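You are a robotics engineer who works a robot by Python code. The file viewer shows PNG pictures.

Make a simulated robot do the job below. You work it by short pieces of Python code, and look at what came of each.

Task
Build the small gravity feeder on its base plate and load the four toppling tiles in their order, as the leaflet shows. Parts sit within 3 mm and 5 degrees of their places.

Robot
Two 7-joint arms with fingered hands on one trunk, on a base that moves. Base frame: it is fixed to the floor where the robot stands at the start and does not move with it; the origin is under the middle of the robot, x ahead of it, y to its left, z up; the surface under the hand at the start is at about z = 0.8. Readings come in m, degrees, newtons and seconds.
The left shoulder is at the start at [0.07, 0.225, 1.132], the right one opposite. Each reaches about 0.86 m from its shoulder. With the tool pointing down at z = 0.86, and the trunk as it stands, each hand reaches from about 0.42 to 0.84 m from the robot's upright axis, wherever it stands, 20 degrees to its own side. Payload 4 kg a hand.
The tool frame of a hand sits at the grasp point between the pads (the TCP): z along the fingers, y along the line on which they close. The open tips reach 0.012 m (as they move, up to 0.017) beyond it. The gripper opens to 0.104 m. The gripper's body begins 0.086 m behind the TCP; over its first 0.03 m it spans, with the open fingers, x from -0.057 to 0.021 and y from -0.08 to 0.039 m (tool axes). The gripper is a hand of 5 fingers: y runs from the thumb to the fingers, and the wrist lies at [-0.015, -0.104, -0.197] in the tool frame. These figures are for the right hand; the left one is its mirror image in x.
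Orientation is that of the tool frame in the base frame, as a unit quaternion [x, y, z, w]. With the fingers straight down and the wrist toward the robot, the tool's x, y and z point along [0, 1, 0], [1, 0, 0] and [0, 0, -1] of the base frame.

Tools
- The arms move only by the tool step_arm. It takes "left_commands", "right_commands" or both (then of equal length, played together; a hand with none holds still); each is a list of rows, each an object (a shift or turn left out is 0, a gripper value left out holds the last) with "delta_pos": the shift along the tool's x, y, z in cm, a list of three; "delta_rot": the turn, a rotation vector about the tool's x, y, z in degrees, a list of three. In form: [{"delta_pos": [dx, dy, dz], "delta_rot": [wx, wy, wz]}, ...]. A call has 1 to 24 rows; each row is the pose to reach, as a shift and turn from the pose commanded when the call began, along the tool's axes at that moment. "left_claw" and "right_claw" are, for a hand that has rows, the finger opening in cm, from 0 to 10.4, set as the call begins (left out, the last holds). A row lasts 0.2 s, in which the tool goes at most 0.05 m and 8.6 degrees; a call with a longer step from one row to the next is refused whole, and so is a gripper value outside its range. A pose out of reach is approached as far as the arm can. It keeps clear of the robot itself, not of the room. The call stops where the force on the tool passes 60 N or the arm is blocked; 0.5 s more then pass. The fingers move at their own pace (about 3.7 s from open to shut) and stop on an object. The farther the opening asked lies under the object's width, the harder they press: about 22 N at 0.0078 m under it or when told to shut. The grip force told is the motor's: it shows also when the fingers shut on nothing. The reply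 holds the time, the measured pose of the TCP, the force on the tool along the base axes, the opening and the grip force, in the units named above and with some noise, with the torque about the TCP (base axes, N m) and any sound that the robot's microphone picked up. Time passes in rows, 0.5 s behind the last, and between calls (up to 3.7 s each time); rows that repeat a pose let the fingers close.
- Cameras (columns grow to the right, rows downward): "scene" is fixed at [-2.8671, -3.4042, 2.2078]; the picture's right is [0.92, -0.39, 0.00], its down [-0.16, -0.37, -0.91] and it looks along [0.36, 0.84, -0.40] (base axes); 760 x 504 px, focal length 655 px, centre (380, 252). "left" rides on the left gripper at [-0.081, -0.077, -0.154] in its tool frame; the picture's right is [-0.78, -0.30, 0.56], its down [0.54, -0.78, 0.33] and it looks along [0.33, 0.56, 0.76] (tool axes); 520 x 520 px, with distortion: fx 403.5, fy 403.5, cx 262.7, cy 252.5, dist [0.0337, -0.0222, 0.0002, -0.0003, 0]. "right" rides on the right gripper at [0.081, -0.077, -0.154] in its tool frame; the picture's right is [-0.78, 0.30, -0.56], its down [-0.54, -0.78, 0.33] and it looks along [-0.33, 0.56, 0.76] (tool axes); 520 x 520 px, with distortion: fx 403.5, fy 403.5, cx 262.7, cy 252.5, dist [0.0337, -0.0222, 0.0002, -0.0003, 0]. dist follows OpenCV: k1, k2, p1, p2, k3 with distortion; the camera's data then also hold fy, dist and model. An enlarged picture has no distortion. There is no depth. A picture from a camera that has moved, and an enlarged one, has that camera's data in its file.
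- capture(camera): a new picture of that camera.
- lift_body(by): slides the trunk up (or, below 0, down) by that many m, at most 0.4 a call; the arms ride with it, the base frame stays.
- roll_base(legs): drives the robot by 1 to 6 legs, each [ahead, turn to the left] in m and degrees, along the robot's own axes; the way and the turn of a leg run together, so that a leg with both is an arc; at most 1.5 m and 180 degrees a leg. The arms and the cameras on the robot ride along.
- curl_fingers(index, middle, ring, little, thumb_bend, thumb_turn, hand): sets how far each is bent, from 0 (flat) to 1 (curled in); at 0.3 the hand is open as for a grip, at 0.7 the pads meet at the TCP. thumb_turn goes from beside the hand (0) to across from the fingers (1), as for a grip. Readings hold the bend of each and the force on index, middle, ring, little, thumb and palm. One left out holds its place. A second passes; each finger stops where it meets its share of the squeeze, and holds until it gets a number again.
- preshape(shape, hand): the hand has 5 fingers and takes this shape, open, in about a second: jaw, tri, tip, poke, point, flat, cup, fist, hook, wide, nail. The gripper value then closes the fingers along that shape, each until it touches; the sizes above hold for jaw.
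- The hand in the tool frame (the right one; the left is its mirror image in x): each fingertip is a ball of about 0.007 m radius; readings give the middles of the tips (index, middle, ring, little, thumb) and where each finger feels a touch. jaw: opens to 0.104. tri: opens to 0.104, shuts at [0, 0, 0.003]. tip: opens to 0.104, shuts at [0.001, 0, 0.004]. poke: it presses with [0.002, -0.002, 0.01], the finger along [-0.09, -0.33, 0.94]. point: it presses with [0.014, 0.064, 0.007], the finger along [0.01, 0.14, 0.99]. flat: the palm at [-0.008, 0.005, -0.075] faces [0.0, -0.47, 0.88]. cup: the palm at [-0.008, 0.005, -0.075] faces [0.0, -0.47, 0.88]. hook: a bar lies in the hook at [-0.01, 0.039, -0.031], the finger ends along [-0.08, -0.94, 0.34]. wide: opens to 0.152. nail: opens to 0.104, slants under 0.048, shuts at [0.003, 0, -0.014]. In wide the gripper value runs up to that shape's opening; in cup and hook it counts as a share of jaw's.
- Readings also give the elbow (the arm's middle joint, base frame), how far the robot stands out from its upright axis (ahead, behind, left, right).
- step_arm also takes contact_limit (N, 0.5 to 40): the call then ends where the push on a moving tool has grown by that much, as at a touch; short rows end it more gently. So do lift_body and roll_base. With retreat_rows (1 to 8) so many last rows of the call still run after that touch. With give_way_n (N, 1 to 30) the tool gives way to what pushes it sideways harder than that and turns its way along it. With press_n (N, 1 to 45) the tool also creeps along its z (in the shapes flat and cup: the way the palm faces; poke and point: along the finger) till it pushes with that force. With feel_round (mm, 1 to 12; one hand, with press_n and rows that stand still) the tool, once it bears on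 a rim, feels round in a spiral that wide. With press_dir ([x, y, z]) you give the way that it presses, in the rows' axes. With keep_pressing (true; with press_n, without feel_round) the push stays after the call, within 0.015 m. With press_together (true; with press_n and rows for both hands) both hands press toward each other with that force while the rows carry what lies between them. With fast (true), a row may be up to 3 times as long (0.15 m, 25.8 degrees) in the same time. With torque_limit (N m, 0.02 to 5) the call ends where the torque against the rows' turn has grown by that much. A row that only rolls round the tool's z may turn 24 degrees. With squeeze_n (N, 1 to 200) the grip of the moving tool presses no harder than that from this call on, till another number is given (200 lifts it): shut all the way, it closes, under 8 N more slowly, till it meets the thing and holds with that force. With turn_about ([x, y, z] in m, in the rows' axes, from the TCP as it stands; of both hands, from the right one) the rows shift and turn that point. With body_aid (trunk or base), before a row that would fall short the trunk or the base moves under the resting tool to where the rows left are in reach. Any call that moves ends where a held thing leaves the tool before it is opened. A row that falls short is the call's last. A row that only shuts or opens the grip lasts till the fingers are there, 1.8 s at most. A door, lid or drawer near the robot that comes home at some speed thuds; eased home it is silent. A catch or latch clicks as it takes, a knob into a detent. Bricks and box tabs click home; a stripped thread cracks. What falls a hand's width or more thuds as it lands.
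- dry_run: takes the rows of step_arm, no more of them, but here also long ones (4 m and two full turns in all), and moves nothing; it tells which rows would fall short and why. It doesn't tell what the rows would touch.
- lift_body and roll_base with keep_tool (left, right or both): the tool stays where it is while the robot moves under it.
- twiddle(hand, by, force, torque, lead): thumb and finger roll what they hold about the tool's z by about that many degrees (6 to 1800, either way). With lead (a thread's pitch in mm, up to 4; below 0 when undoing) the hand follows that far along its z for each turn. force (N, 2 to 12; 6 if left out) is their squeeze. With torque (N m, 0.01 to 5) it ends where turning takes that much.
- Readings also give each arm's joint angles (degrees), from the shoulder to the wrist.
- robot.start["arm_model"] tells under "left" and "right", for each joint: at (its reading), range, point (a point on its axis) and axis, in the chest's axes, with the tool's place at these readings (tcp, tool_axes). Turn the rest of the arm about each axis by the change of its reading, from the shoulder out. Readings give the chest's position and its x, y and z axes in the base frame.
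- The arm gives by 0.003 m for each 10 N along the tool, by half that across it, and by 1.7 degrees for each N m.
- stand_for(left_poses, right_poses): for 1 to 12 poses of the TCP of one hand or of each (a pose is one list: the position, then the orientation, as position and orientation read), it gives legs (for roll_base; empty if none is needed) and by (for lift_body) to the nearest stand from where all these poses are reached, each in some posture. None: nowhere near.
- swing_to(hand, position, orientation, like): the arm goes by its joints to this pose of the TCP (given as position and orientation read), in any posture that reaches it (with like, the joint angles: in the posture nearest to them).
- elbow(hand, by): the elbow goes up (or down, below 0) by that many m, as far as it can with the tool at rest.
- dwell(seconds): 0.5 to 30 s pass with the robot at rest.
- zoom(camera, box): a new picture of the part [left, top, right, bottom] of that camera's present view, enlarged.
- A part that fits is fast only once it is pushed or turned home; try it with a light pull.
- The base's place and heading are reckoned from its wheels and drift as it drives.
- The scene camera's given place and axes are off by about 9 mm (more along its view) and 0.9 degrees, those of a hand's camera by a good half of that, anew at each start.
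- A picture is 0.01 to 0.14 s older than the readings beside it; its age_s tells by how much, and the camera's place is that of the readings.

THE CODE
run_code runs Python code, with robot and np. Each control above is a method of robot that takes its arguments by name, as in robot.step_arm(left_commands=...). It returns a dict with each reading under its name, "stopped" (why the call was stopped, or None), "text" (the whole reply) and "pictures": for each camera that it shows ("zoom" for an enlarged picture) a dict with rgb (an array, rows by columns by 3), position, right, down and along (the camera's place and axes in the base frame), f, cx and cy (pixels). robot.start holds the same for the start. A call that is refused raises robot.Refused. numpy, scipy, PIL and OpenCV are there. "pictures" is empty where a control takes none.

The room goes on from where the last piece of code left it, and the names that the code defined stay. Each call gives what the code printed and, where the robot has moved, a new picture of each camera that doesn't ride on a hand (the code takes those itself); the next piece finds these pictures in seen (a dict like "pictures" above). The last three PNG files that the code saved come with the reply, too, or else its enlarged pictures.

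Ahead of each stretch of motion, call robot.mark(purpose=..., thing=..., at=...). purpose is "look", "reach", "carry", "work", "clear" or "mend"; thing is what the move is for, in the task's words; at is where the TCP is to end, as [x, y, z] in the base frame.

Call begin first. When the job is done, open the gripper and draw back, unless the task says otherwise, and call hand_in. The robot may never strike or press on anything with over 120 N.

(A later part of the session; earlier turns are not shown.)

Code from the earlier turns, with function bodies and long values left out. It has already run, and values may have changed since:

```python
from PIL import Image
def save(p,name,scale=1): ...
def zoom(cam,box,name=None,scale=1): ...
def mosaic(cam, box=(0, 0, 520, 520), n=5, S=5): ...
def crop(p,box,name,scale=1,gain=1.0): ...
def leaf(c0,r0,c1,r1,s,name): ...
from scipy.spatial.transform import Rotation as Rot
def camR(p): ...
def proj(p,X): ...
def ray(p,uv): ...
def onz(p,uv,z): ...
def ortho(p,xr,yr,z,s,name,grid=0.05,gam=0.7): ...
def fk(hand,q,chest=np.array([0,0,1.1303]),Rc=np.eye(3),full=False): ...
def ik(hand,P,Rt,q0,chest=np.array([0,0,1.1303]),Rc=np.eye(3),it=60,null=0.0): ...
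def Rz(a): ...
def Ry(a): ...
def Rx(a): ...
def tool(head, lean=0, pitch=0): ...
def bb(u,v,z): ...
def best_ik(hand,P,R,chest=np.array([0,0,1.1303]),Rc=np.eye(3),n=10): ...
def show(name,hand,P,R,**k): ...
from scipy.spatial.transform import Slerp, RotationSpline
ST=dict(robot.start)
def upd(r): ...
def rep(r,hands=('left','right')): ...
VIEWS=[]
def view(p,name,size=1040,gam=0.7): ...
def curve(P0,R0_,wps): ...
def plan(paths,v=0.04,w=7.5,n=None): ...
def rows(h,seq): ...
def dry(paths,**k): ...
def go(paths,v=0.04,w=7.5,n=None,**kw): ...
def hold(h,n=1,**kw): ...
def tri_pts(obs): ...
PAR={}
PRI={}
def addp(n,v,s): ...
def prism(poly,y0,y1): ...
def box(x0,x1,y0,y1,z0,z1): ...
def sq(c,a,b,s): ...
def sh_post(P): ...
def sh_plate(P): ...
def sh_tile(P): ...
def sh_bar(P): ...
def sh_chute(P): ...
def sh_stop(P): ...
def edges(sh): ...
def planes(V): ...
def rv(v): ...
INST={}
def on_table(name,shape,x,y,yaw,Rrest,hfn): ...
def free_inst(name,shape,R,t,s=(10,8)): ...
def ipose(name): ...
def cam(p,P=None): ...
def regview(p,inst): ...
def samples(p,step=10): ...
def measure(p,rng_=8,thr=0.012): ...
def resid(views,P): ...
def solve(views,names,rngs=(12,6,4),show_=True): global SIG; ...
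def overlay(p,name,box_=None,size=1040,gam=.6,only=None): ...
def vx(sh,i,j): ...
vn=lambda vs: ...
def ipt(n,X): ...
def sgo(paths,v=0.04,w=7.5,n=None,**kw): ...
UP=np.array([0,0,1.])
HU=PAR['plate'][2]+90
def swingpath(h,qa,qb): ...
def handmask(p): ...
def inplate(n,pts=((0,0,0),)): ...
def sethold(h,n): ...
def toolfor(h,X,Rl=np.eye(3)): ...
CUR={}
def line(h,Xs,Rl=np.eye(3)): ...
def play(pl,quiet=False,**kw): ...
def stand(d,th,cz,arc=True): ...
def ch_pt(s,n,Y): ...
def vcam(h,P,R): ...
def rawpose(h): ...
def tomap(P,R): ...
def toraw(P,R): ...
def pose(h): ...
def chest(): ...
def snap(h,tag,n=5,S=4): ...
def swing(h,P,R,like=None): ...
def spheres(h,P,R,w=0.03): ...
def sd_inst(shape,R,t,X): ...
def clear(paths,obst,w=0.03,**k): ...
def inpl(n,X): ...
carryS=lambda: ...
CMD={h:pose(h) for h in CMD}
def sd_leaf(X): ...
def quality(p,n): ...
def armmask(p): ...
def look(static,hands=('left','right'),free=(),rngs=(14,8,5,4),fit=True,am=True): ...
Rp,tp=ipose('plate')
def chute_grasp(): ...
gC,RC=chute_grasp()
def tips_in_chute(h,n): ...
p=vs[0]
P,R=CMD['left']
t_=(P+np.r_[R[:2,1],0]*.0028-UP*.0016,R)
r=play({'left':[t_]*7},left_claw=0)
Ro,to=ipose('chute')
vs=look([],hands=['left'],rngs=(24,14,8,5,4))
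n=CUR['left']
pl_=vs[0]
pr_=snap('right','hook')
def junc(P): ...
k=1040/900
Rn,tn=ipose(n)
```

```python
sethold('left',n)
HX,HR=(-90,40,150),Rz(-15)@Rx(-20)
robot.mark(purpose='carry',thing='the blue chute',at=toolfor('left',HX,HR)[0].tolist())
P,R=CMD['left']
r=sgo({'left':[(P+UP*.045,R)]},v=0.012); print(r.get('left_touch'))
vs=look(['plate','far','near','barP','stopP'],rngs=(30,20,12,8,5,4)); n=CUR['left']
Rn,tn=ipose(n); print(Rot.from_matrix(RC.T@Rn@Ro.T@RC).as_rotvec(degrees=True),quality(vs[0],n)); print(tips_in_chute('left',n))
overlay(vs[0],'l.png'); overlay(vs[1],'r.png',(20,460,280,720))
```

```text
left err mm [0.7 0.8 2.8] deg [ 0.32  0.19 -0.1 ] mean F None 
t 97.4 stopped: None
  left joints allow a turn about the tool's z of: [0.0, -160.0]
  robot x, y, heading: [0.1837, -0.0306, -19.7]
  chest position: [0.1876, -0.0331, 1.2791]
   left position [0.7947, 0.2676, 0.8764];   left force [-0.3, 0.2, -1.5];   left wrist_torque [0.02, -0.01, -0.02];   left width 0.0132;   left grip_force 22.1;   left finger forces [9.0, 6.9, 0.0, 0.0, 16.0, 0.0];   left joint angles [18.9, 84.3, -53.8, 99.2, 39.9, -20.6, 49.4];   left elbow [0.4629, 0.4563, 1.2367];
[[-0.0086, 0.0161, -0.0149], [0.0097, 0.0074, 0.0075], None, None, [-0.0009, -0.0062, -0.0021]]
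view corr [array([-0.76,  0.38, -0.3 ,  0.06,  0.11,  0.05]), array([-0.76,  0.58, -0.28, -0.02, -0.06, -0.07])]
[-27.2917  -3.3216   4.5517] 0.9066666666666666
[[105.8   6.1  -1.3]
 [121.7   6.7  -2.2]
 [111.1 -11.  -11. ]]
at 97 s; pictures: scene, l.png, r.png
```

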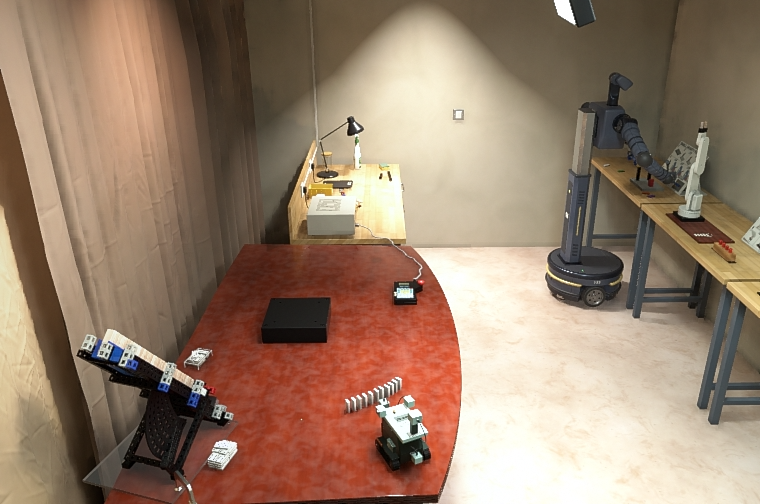

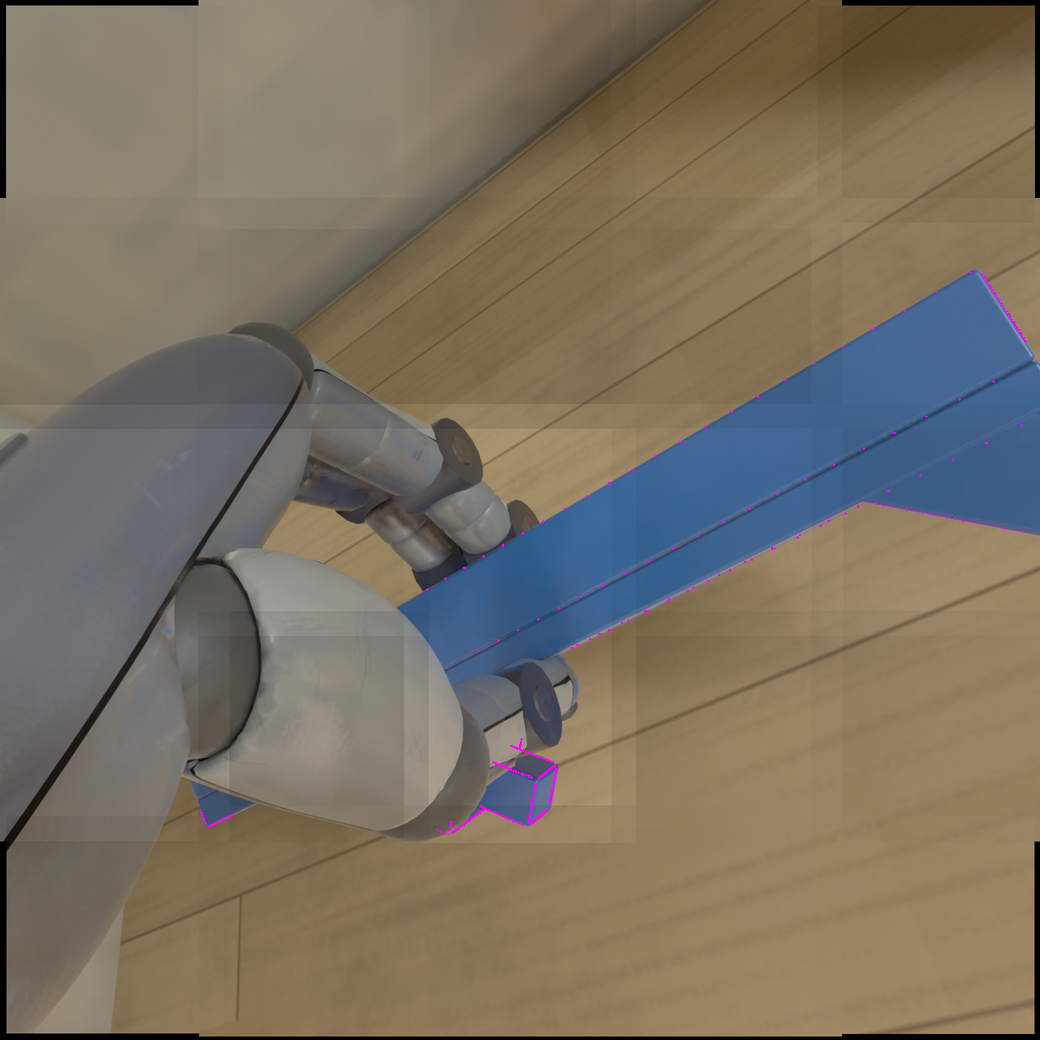

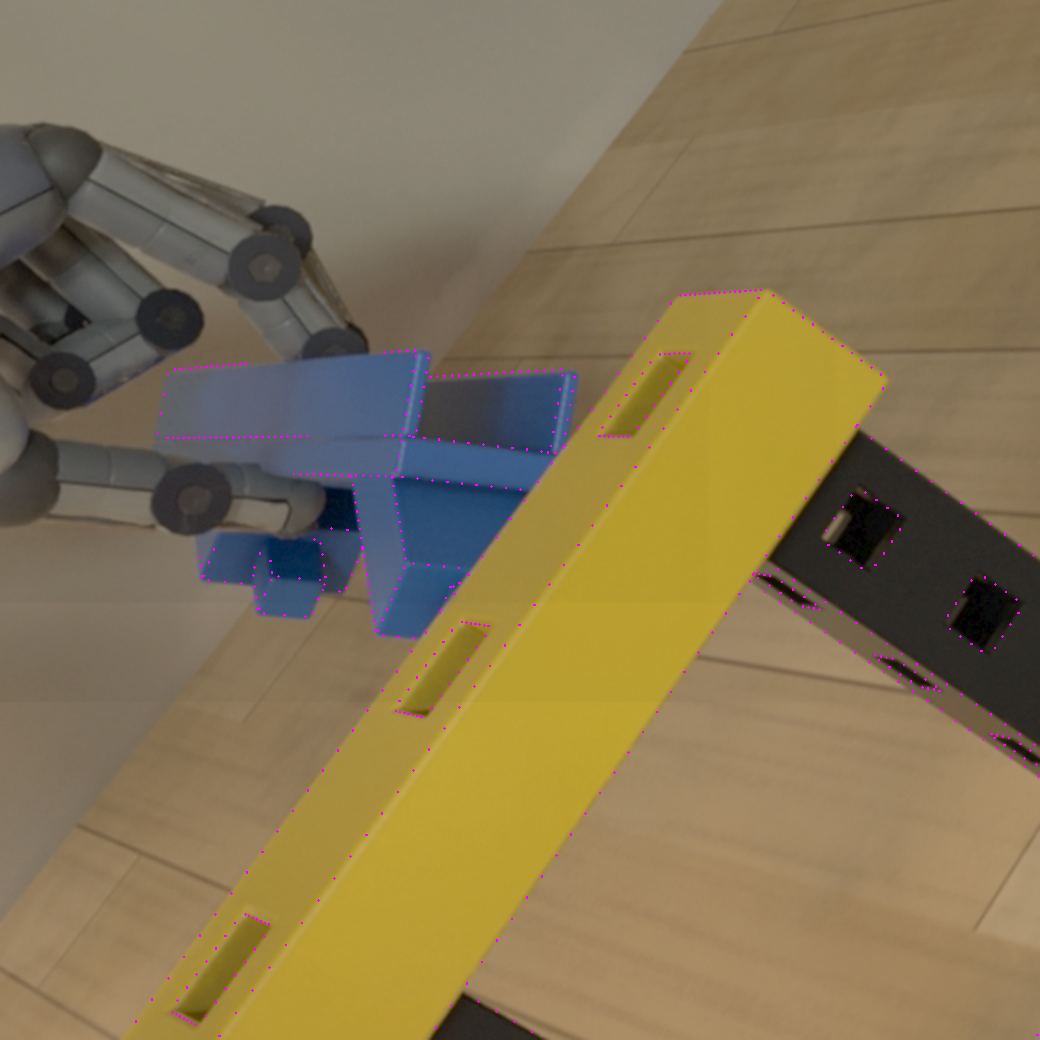

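```python
def rgrasp(Rc_,tc_,s=68,nn=8.5):
    return tc_+Rc_@np.array(ch_pt(s,nn,1.0))*1e-3, Rc_@Rp.T@tool(HU,50)
for HX,HR in [((-90,40,160),Rz(-15)@Rx(-10)),((-80,45,160),Rz(-15)@Rx(-15)),((-70,50,160),Rz(-10)@Rx(-10))]:
    a=toolfor('left',HX,HR); b=rgrasp(Rp@HR,ipt('plate',HX))
    Xa,ra=spheres('left',*a,.012); Xb,rb=spheres('right',*b,.052); D=np.linalg.norm(Xa[:,None]-Xb[None],axis=2)-ra[:,None]-rb[None]
    print(HX,'hand-hand',D.min().round(4),np.unravel_index(D.argmin(),D.shape))
    P,R=CMD['left']; Rm=Slerp([0,1],Rot.from_matrix([R,a[1]]))(.55).as_matrix()
    paths={'left':[(P*.55+a[0]*.45+UP*.06,Rm),a],'right':[(b[0]-b[1][:,2]*.06,b[1])]}
    clear(paths,['barP','far','near','stopP'],w=.03,v=.03); dry(paths,v=.03)
```

```text
(-90, 40, 160) hand-hand 0.0118 (np.int64(5), np.int64(15))
left 17 rows {'table': (47.4, 0, 57), 'barP': (24.4, 15, 73), 'far': (32.7, 16, 73), 'near': (51.1, 15, 70), 'other': (20.2, 16, 5)} q [  2.  59. -46. 144. -54. -39.  43.]
right 17 rows {'other': (23.6, 16, 2)} q [ 58.  27. -72. 139.  23. -91. 134.]
17 rows: left hand would fall short: row 12, 13, 14, 15, 16, 17 (row 12: joint 4 at its end (1 is at the shoulder); short by 0.015 m and 2.0 degrees; the last pose is in reach with the trunk moved by 0.05 m; with body_aid the robot looks for a place from which the rows are in reach)
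left fingertips at the last pose, as now bent (base frame): [[0.632, -0.062, 1.092], [0.639, -0.055, 1.104], [0.589, -0.015, 1.132], [0.589, -0.007, 1.143], [0.634, -0.043, 1.086]]
right fingertips at the last pose, as now bent (base frame): [[0.616, -0.132, 1.103], [0.607, -0.139, 1.09], [0.548, -0.163, 1.121], [0.539, -0.172, 1.118], [0.566, -0.1, 1.107]]
(-80, 45, 160) hand-hand 0.0118 (np.int64(5), np.int64(15))
left 17 rows {'table': (47.5, 0, 57), 'barP': (24.1, 16, 74), 'far': (31.1, 16, 73), 'near': (53.6, 14, 70), 'other': (20.2, 16, 5)} q [  7.  54. -45. 144. -34. -41.  27.]
right 17 rows {'other': (23.6, 16, 2)} q [ 68.  34. -78. 137.  33. -80. 141.]
17 rows: left hand would fall short: row 12, 13, 14, 15, 16, 17 (row 12: joint 4 at its end (1 is at the shoulder); short by 0.017 m and 3.0 degrees; the last pose is in reach with the trunk moved by 0.05 m; with body_aid the robot looks for a place from which the rows are in reach)
left fingertips at the last pose, as now bent (base frame): [[0.64, -0.079, 1.09], [0.648, -0.073, 1.101], [0.6, -0.034, 1.135], [0.601, -0.027, 1.147], [0.642, -0.06, 1.085]]
right fingertips at the last pose, as now bent (base frame): [[0.625, -0.149, 1.099], [0.615, -0.156, 1.085], [0.558, -0.182, 1.119], [0.549, -0.191, 1.116], [0.575, -0.118, 1.108]]
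(-70, 50, 160) hand-hand 0.0118 (np.int64(5), np.int64(15))
left 17 rows {'table': (47.4, 0, 57), 'barP': (24.1, 14, 73), 'far': (29.4, 14, 73), 'other': (20.2, 16, 5)} q [  5.  48. -49. 144. -47. -47.  28.]
right 17 rows {'other': (23.6, 16, 2)} q [ 72.  38. -83. 138.  31. -72. 138.]
17 rows: left hand would fall short: row 11, 12, 13, 14, 15, 16, 17 (row 11: joint 4 at its end (1 is at the shoulder); short by 0.005 m and 1.0 degrees; the last pose is in reach with the trunk moved by 0.05 m; with body_aid the robot looks for a place from which the rows are in reach)
left fingertips at the last pose, as now bent (base frame): [[0.637, -0.085, 1.092], [0.644, -0.078, 1.104], [0.59, -0.042, 1.132], [0.59, -0.034, 1.143], [0.638, -0.066, 1.086]]
right fingertips at the last pose, as now bent (base frame): [[0.628, -0.156, 1.103], [0.62, -0.164, 1.09], [0.563, -0.194, 1.121], [0.555, -0.203, 1.118], [0.575, -0.129, 1.107]]
at 97 s; pictures: scene
```

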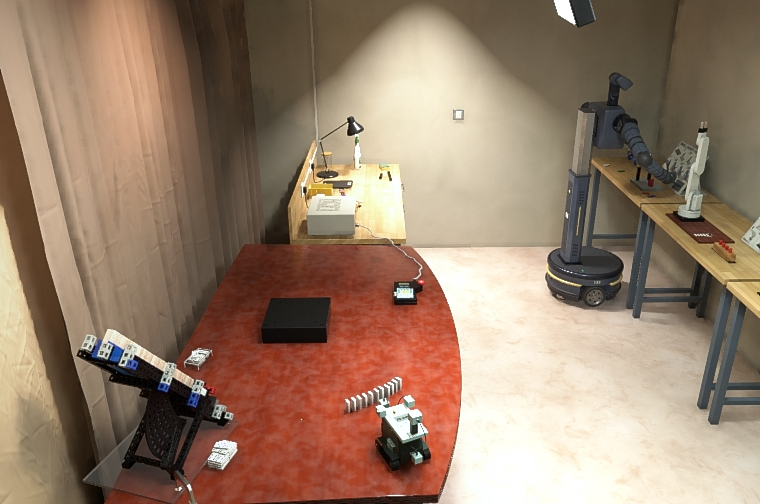

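```python
a=toolfor('left',(6,0,40)); P,R=CMD['left']; sl=Slerp([0,1],Rot.from_matrix([R,a[1]]))
paths={'left':[(bb(.65,.42,1.0),sl(.25).as_matrix()),(bb(.65,.24,1.07),sl(.55).as_matrix()),(bb(.61,.12,1.03),sl(.88).as_matrix()),a]}
clear(paths,['barP','far','near','stopP'],w=.012,v=.02); dry(paths,v=.03)
clear({'left':paths['left']+[toolfor('left',(0,0,20)),toolfor('left',(0,0,0))]},[],w=.012,v=.02)
Xa,ra=spheres('left',*toolfor('left',(0,0,0)),.008)
for o in ['barP','near','plate','stopP']:
    d=sd_inst(INST[o][0],*ipose(o),Xa)-ra; print(o,d.min(),d.argmin())
dry({'left':paths['left']+[toolfor('left',(0,0,20)),toolfor('left',(0,0,0))]});
```

```text
left 33 rows {'table': (44.8, 32, 69), 'barP': (17.8, 32, 15), 'far': (42.3, 32, 81), 'near': (28.1, 32, 15), 'stopP': (11.8, 31, 74)} q [ 18.  32. -95. 118. -88. -83.  49.]
23 rows: every row is in reach
left fingertips at the last pose, as now bent (base frame): [[0.552, -0.127, 0.974], [0.555, -0.118, 0.985], [0.493, -0.091, 1.002], [0.489, -0.082, 1.012], [0.551, -0.109, 0.966]]
left 35 rows {'table': (4.8, 34, 69)} q [ 17.  31. -96. 111. -90. -83.  56.]
barP 0.0022266638073347826 15
near 0.00762240521808721 15
plate 0.08659495791073647 17
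stopP 0.12319138856609026 5
19 rows: every row is in reach
left fingertips at the last pose, as now bent (base frame): [[0.555, -0.122, 0.934], [0.558, -0.113, 0.945], [0.495, -0.085, 0.962], [0.492, -0.076, 0.972], [0.553, -0.104, 0.926]]
at 97 s; pictures: scene
```

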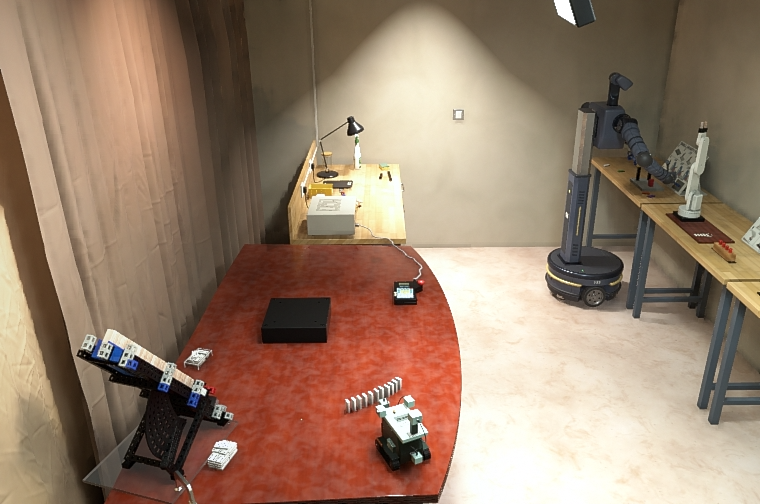

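```python
robot.mark(purpose='carry',thing='the blue chute',at=toolfor('left',(0,0,0))[0].tolist())
a=toolfor('left',(3,0,50))
paths={'left':[(bb(.65,.42,1.0),sl(.25).as_matrix()),(bb(.65,.24,1.08),sl(.55).as_matrix()),(bb(.61,.125,1.045),sl(.88).as_matrix()),a]}
r=sgo(paths,v=0.031); print(r.get('left_touch'))
ST_=['plate','far','near','barP','stopP']
vs=look(ST_,fit=False); n=CUR['left']
overlay(vs[0],'l.png'); overlay(vs[1],'r.png')
```

```text
left err mm [-0.9  0.6  1.3] deg [ 0.24 -0.02 -0.23] mean F None 
t 102.3 stopped: None
  left joints allow a turn about the tool's z of: [50.0, -130.0]
  robot x, y, heading: [0.1837, -0.0306, -19.7]
  chest position: [0.1876, -0.0334, 1.2791]
   left position [0.5509, -0.1131, 0.9839];   left force [-0.2, -0.7, -1.1];   left wrist_torque [0.02, -0.01, -0.02];   left width 0.0131;   left grip_force 22.5;   left finger forces [7.4, 8.4, 0.1, 0.1, 15.3, 0.0];   left joint angles [22.0, 32.4, -98.4, 120.7, -86.1, -85.1, 47.7];   left elbow [0.482, 0.2695, 1.0108];
[[-0.0096, 0.0158, -0.0141], [0.0135, 0.006, 0.008], None, None, [0.0004, -0.0068, -0.0021]]
at 102 s; pictures: scene, l.png, r.png
```

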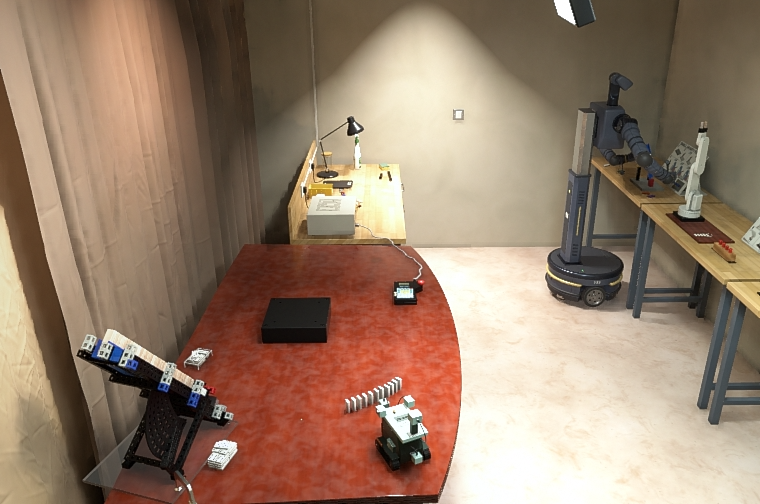

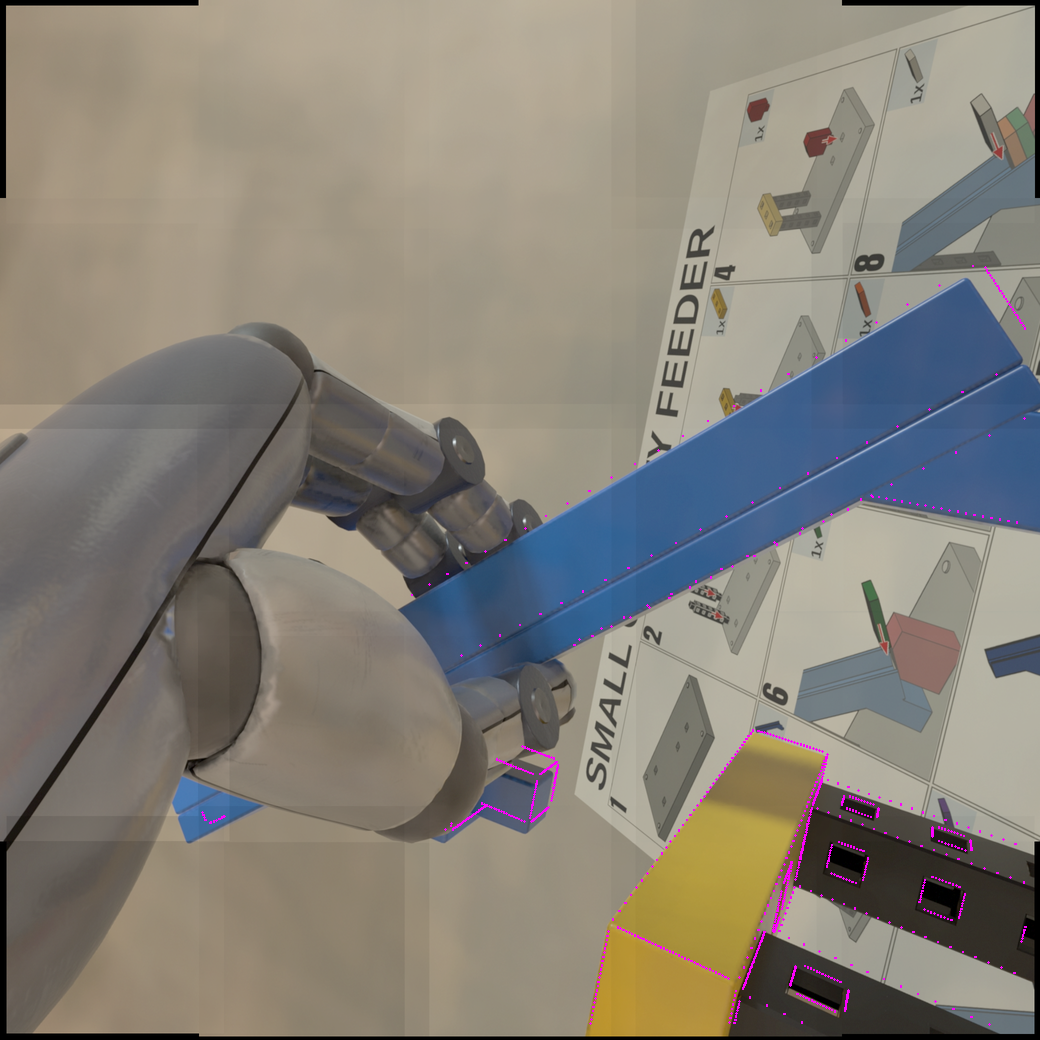

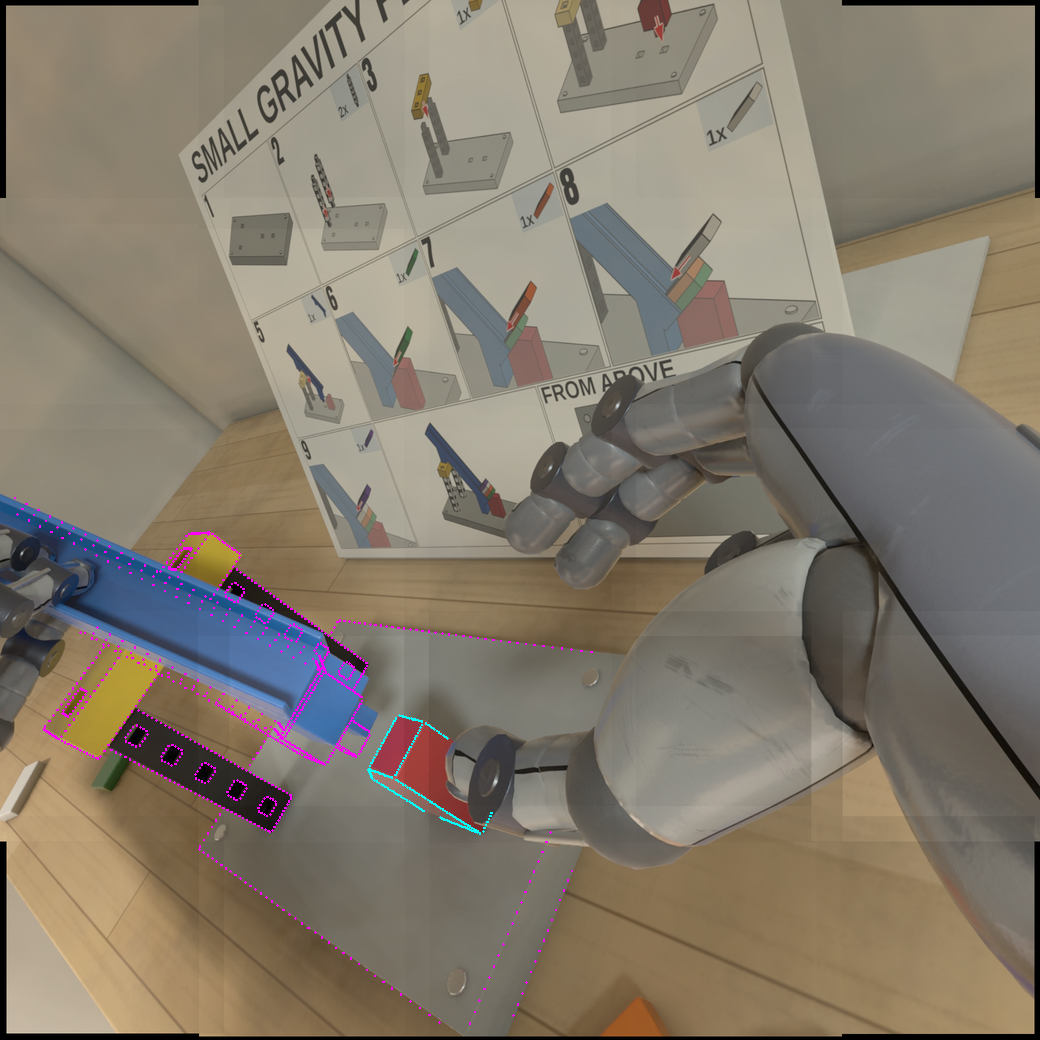

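```python
pl_,pr_=vs
pl_['pts']=[(n,vx(sh_chute,1,1),(968,277)),(n,vx(sh_chute,0,1),(1024,364)),(n,junc,(859,500)),(n,vx(sh_chute,0,3),(188,843))]
pr_['pts']=[(n,vx(sh_chute,1,1),(282,703)),(n,vx(sh_chute,2,5),(325,634)),(n,vx(sh_chute,3,1),(332,745)),(n,vx(sh_chute,3,5),(368,679)),(n,vx(sh_chute,5,5),(378,715))]
solve(vs,[n],rngs=(0,)); pl_['pts']=[]; pr_['pts']=[]
solve(vs,[n]+vn(vs),rngs=(14,8,5,4)); sethold('left',n)
h3=PAR['s_plate'][4]; PEG=[(h3,0,-15),(0,0,105)]
inplate(n,PEG); print(tips_in_chute('left',n),quality(pl_,n),quality(pr_,n))
overlay(pl_,'l.png'); overlay(pr_,'r.png',(0,460,500,900))
Xa,ra=spheres('left',*toolfor('left',(0,0,0)),.008)
for o in ['barP','near']:
    d=sd_inst(INST[o][0],*ipose(o),Xa)-ra; print(o,d.min(),d.argmin())
hub=tri_pts([(cam(pl_),np.array([543,707])*2),(cam(pr_),np.array([55,659])*2)]); Rn,tn=ipose(n); print('thumb hub face in chute frame',Rn.T@(hub-tn)*1e3)
```

```text
l_24 [ 1.29  0.95  0.56 -1.12 -0.91  4.13] +- [1.56 0.76 0.42 0.27 0.61 0.81]
l_24 [ 3.12 -0.75  0.1  -1.51 -1.77  2.73] +- [0.23 0.11 0.06 0.06 0.09 0.11]
v56 [-0.51 -0.32 -0.5  -0.13 -0.03 -0.11] +- [0.15 0.14 0.12 0.05 0.03 0.04]
v57 [-0.46  0.7  -0.25 -0.02 -0.05 -0.04] +- [0.24 0.2  0.28 0.04 0.04 0.03]
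l_24 rot [ 2.23 -0.68  2.73] [array([94.36,  8.1 , 36.29]), array([  1.3 ,  -0.95, 155.01])]
[[103.9   5.6  -0.6]
 [121.9   6.3  -2.2]
 [110.  -12.4  -8.1]] 0.8178438661710037 0.9087947882736156
barP 0.0025716977717687543 15
near 0.008106299635528162 15
thumb hub face in chute frame [ 31.8078 -30.1788  98.326 ]
at 102 s; pictures: l.png, r.png
```

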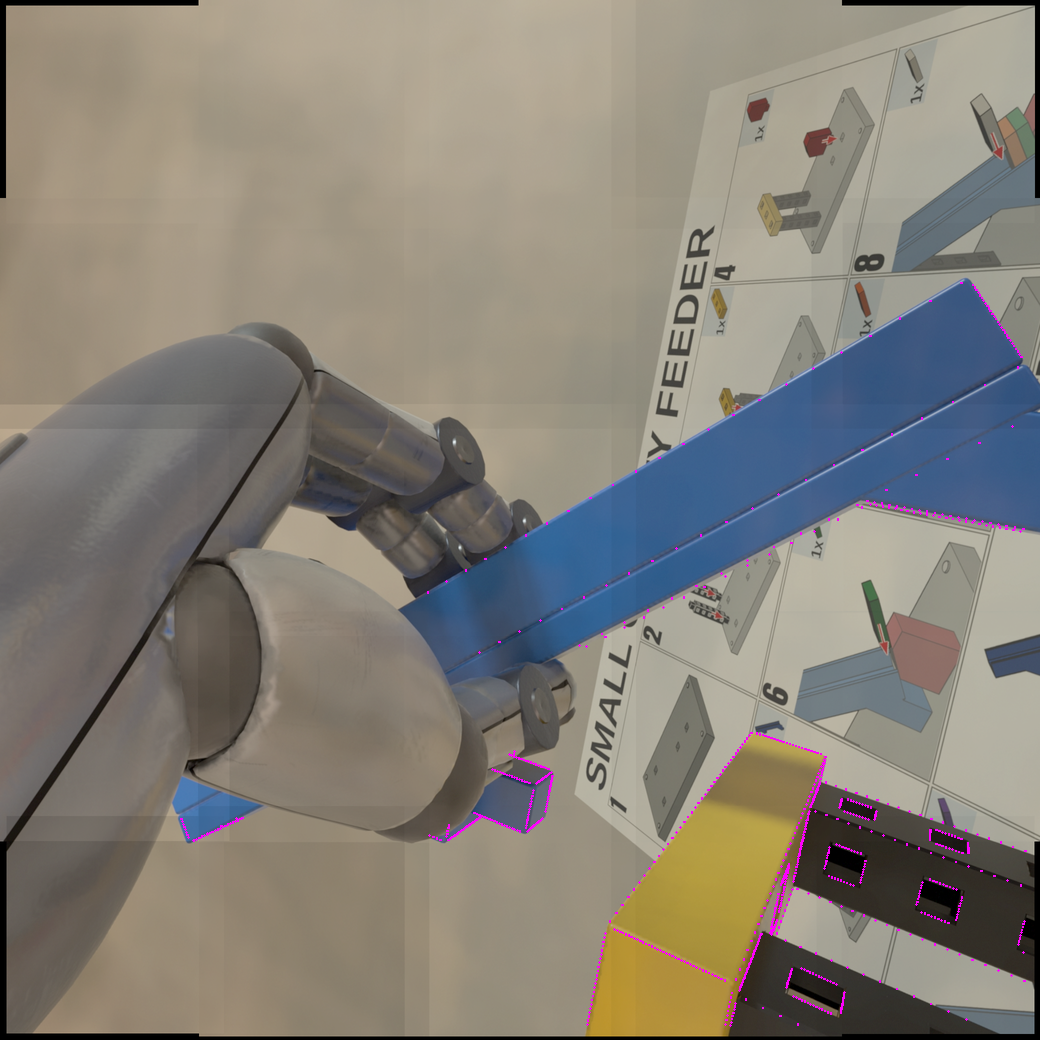

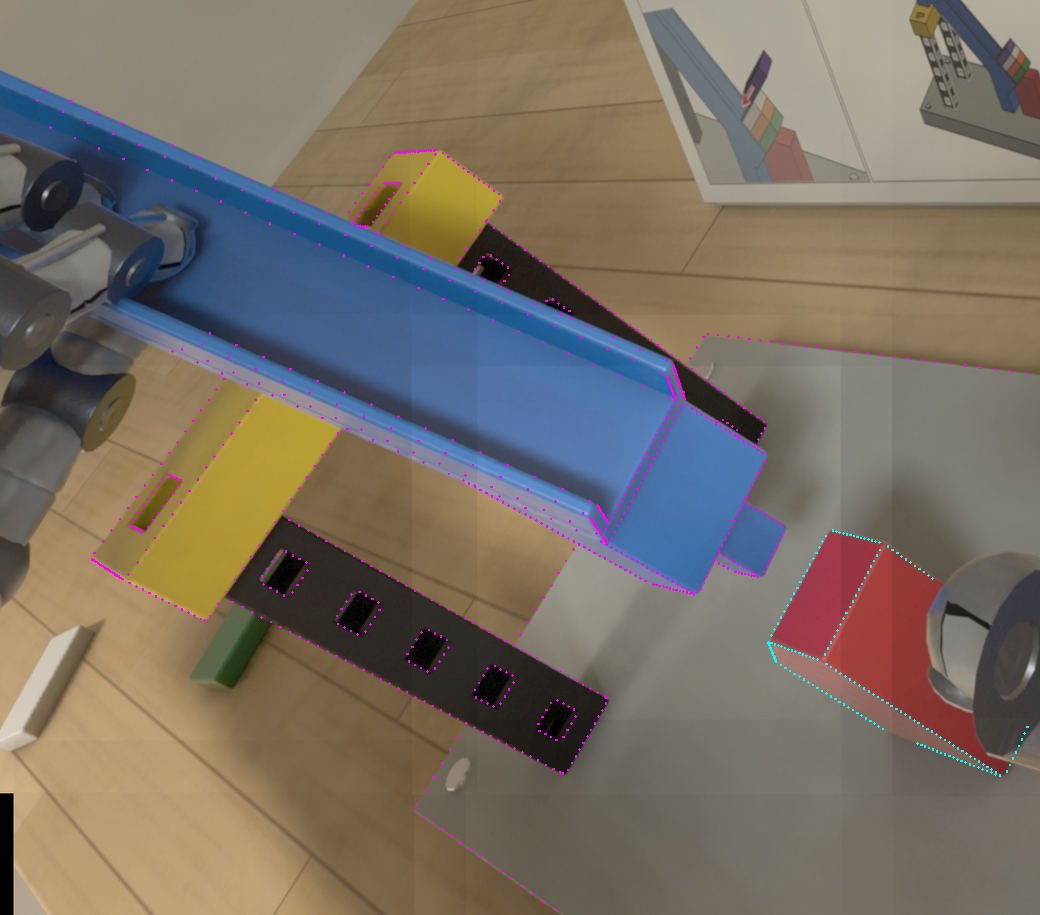

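```python
r=sgo({'left':[toolfor('left',(0.5,0,36)),toolfor('left',(0,0,20.5))]},v=0.008,w=1.5); print(r.get('left_touch'))
vs=look(['plate','far','near','stopP'],free=['barP'],rngs=(20,12,8,5,4)); n=CUR['left']
inplate(n,PEG); inplate('barP',[(0,0,20)]); print(quality(vs[0],n),quality(vs[1],n))
overlay(vs[0],'l.png',(400,440,1040,1040)); overlay(vs[1],'r.png',(0,460,500,900))
```

```text
left err mm [1.2 0.2 1.3] deg [-0.12 -0.25 -0.07] mean F None 
t 104.0 stopped: None
  left joints allow a turn about the tool's z of: [190.0, -140.0]
  robot x, y, heading: [0.1837, -0.0306, -19.7]
  chest position: [0.1876, -0.0334, 1.2791]
   left position [0.5531, -0.112, 0.9542];   left force [-0.1, 0.3, -1.2];   left wrist_torque [0.0, 0.02, 0.0];   left width 0.0129;   left grip_force 22.2;   left finger forces [7.4, 8.7, 0.0, 0.0, 15.4, 0.1];   left joint angles [21.7, 33.8, -99.1, 117.2, -85.7, -82.5, 52.9];   left elbow [0.4819, 0.2786, 1.0143];
[[-0.0089, 0.0157, -0.0141], [0.0147, 0.0054, 0.008], None, None, [-0.0001, -0.0075, -0.002]]
view corr [array([ 0.21,  0.32, -1.03, -0.03,  0.11,  0.08]), array([-0.45,  0.38, -0.26, -0.01, -0.03, -0.04])]
l_25 rot [-0.17 -0.32 -1.47] [array([93.08, -0.35,  5.04]), array([  0.59,   2.39, 124.51])]
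barP rot [-0.09  0.12  0.43] [array([ -0.41,   0.7 , 120.42])]
0.8449197860962567 0.8707482993197279
at 104 s; pictures: scene, l.png, r.png
```

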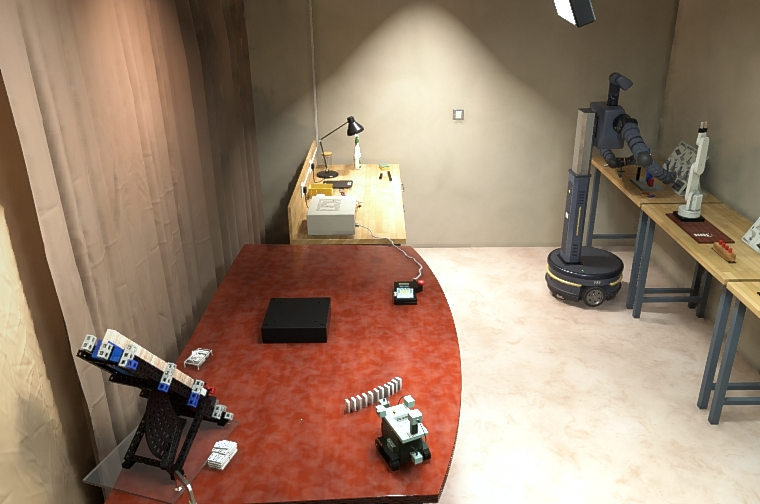

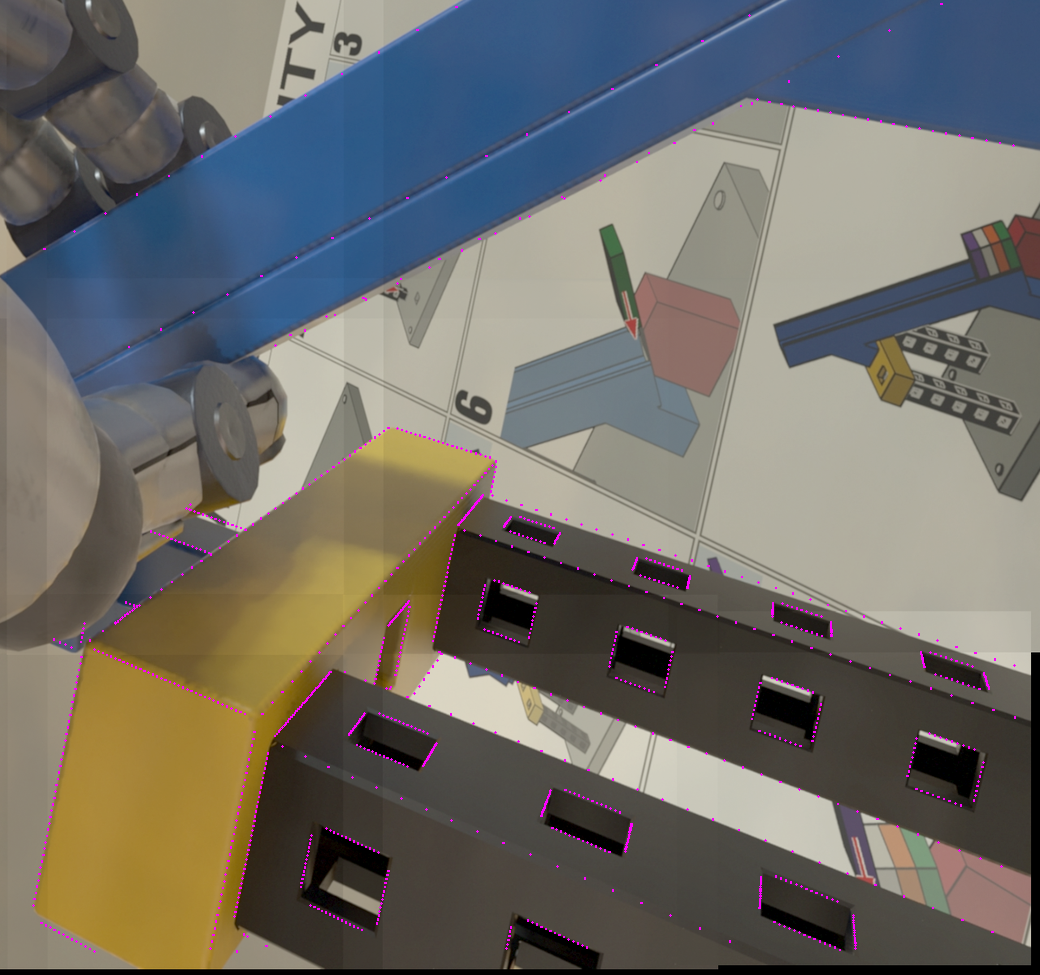

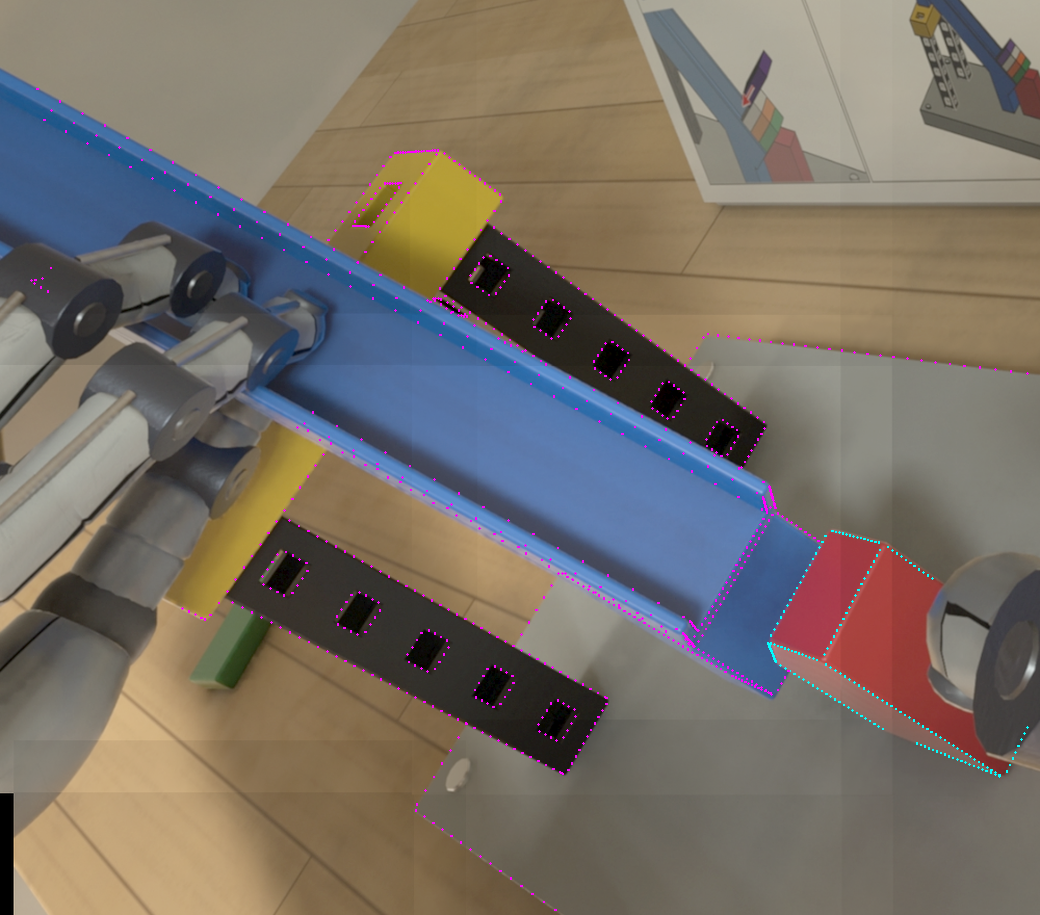

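```python
for nm,p in (('l_24',VIEWS[-4]),('l_25',VIEWS[-2])):
    c=cam(p); R,t=ipose(nm); print(R.T@(c['position']-t)*1e3,Rot.from_matrix(R.T@camR(c)).as_rotvec(degrees=True))
overlay(vs[1],'r.png',(260,640,420,820)); 
a=VIEWS[-4]['rgb'].astype(float); b=VIEWS[-2]['rgb'].astype(float)
bl=lambda a:np.clip((a[...,2]-a[...,0])/(a.sum(2)+20)*900+100,0,255)
Image.fromarray(np.stack([bl(a),bl(b),bl(b)],-1).astype(np.uint8)[450:1750,250:]).save('a.png')
```

```text
[  79.2552 -175.1101   45.8051] [-57.1033  42.9805  71.8382]
[  84.1617 -173.515    44.8061] [-57.6673  42.1044  73.4658]
at 104 s; pictures: r.png, a.png
```

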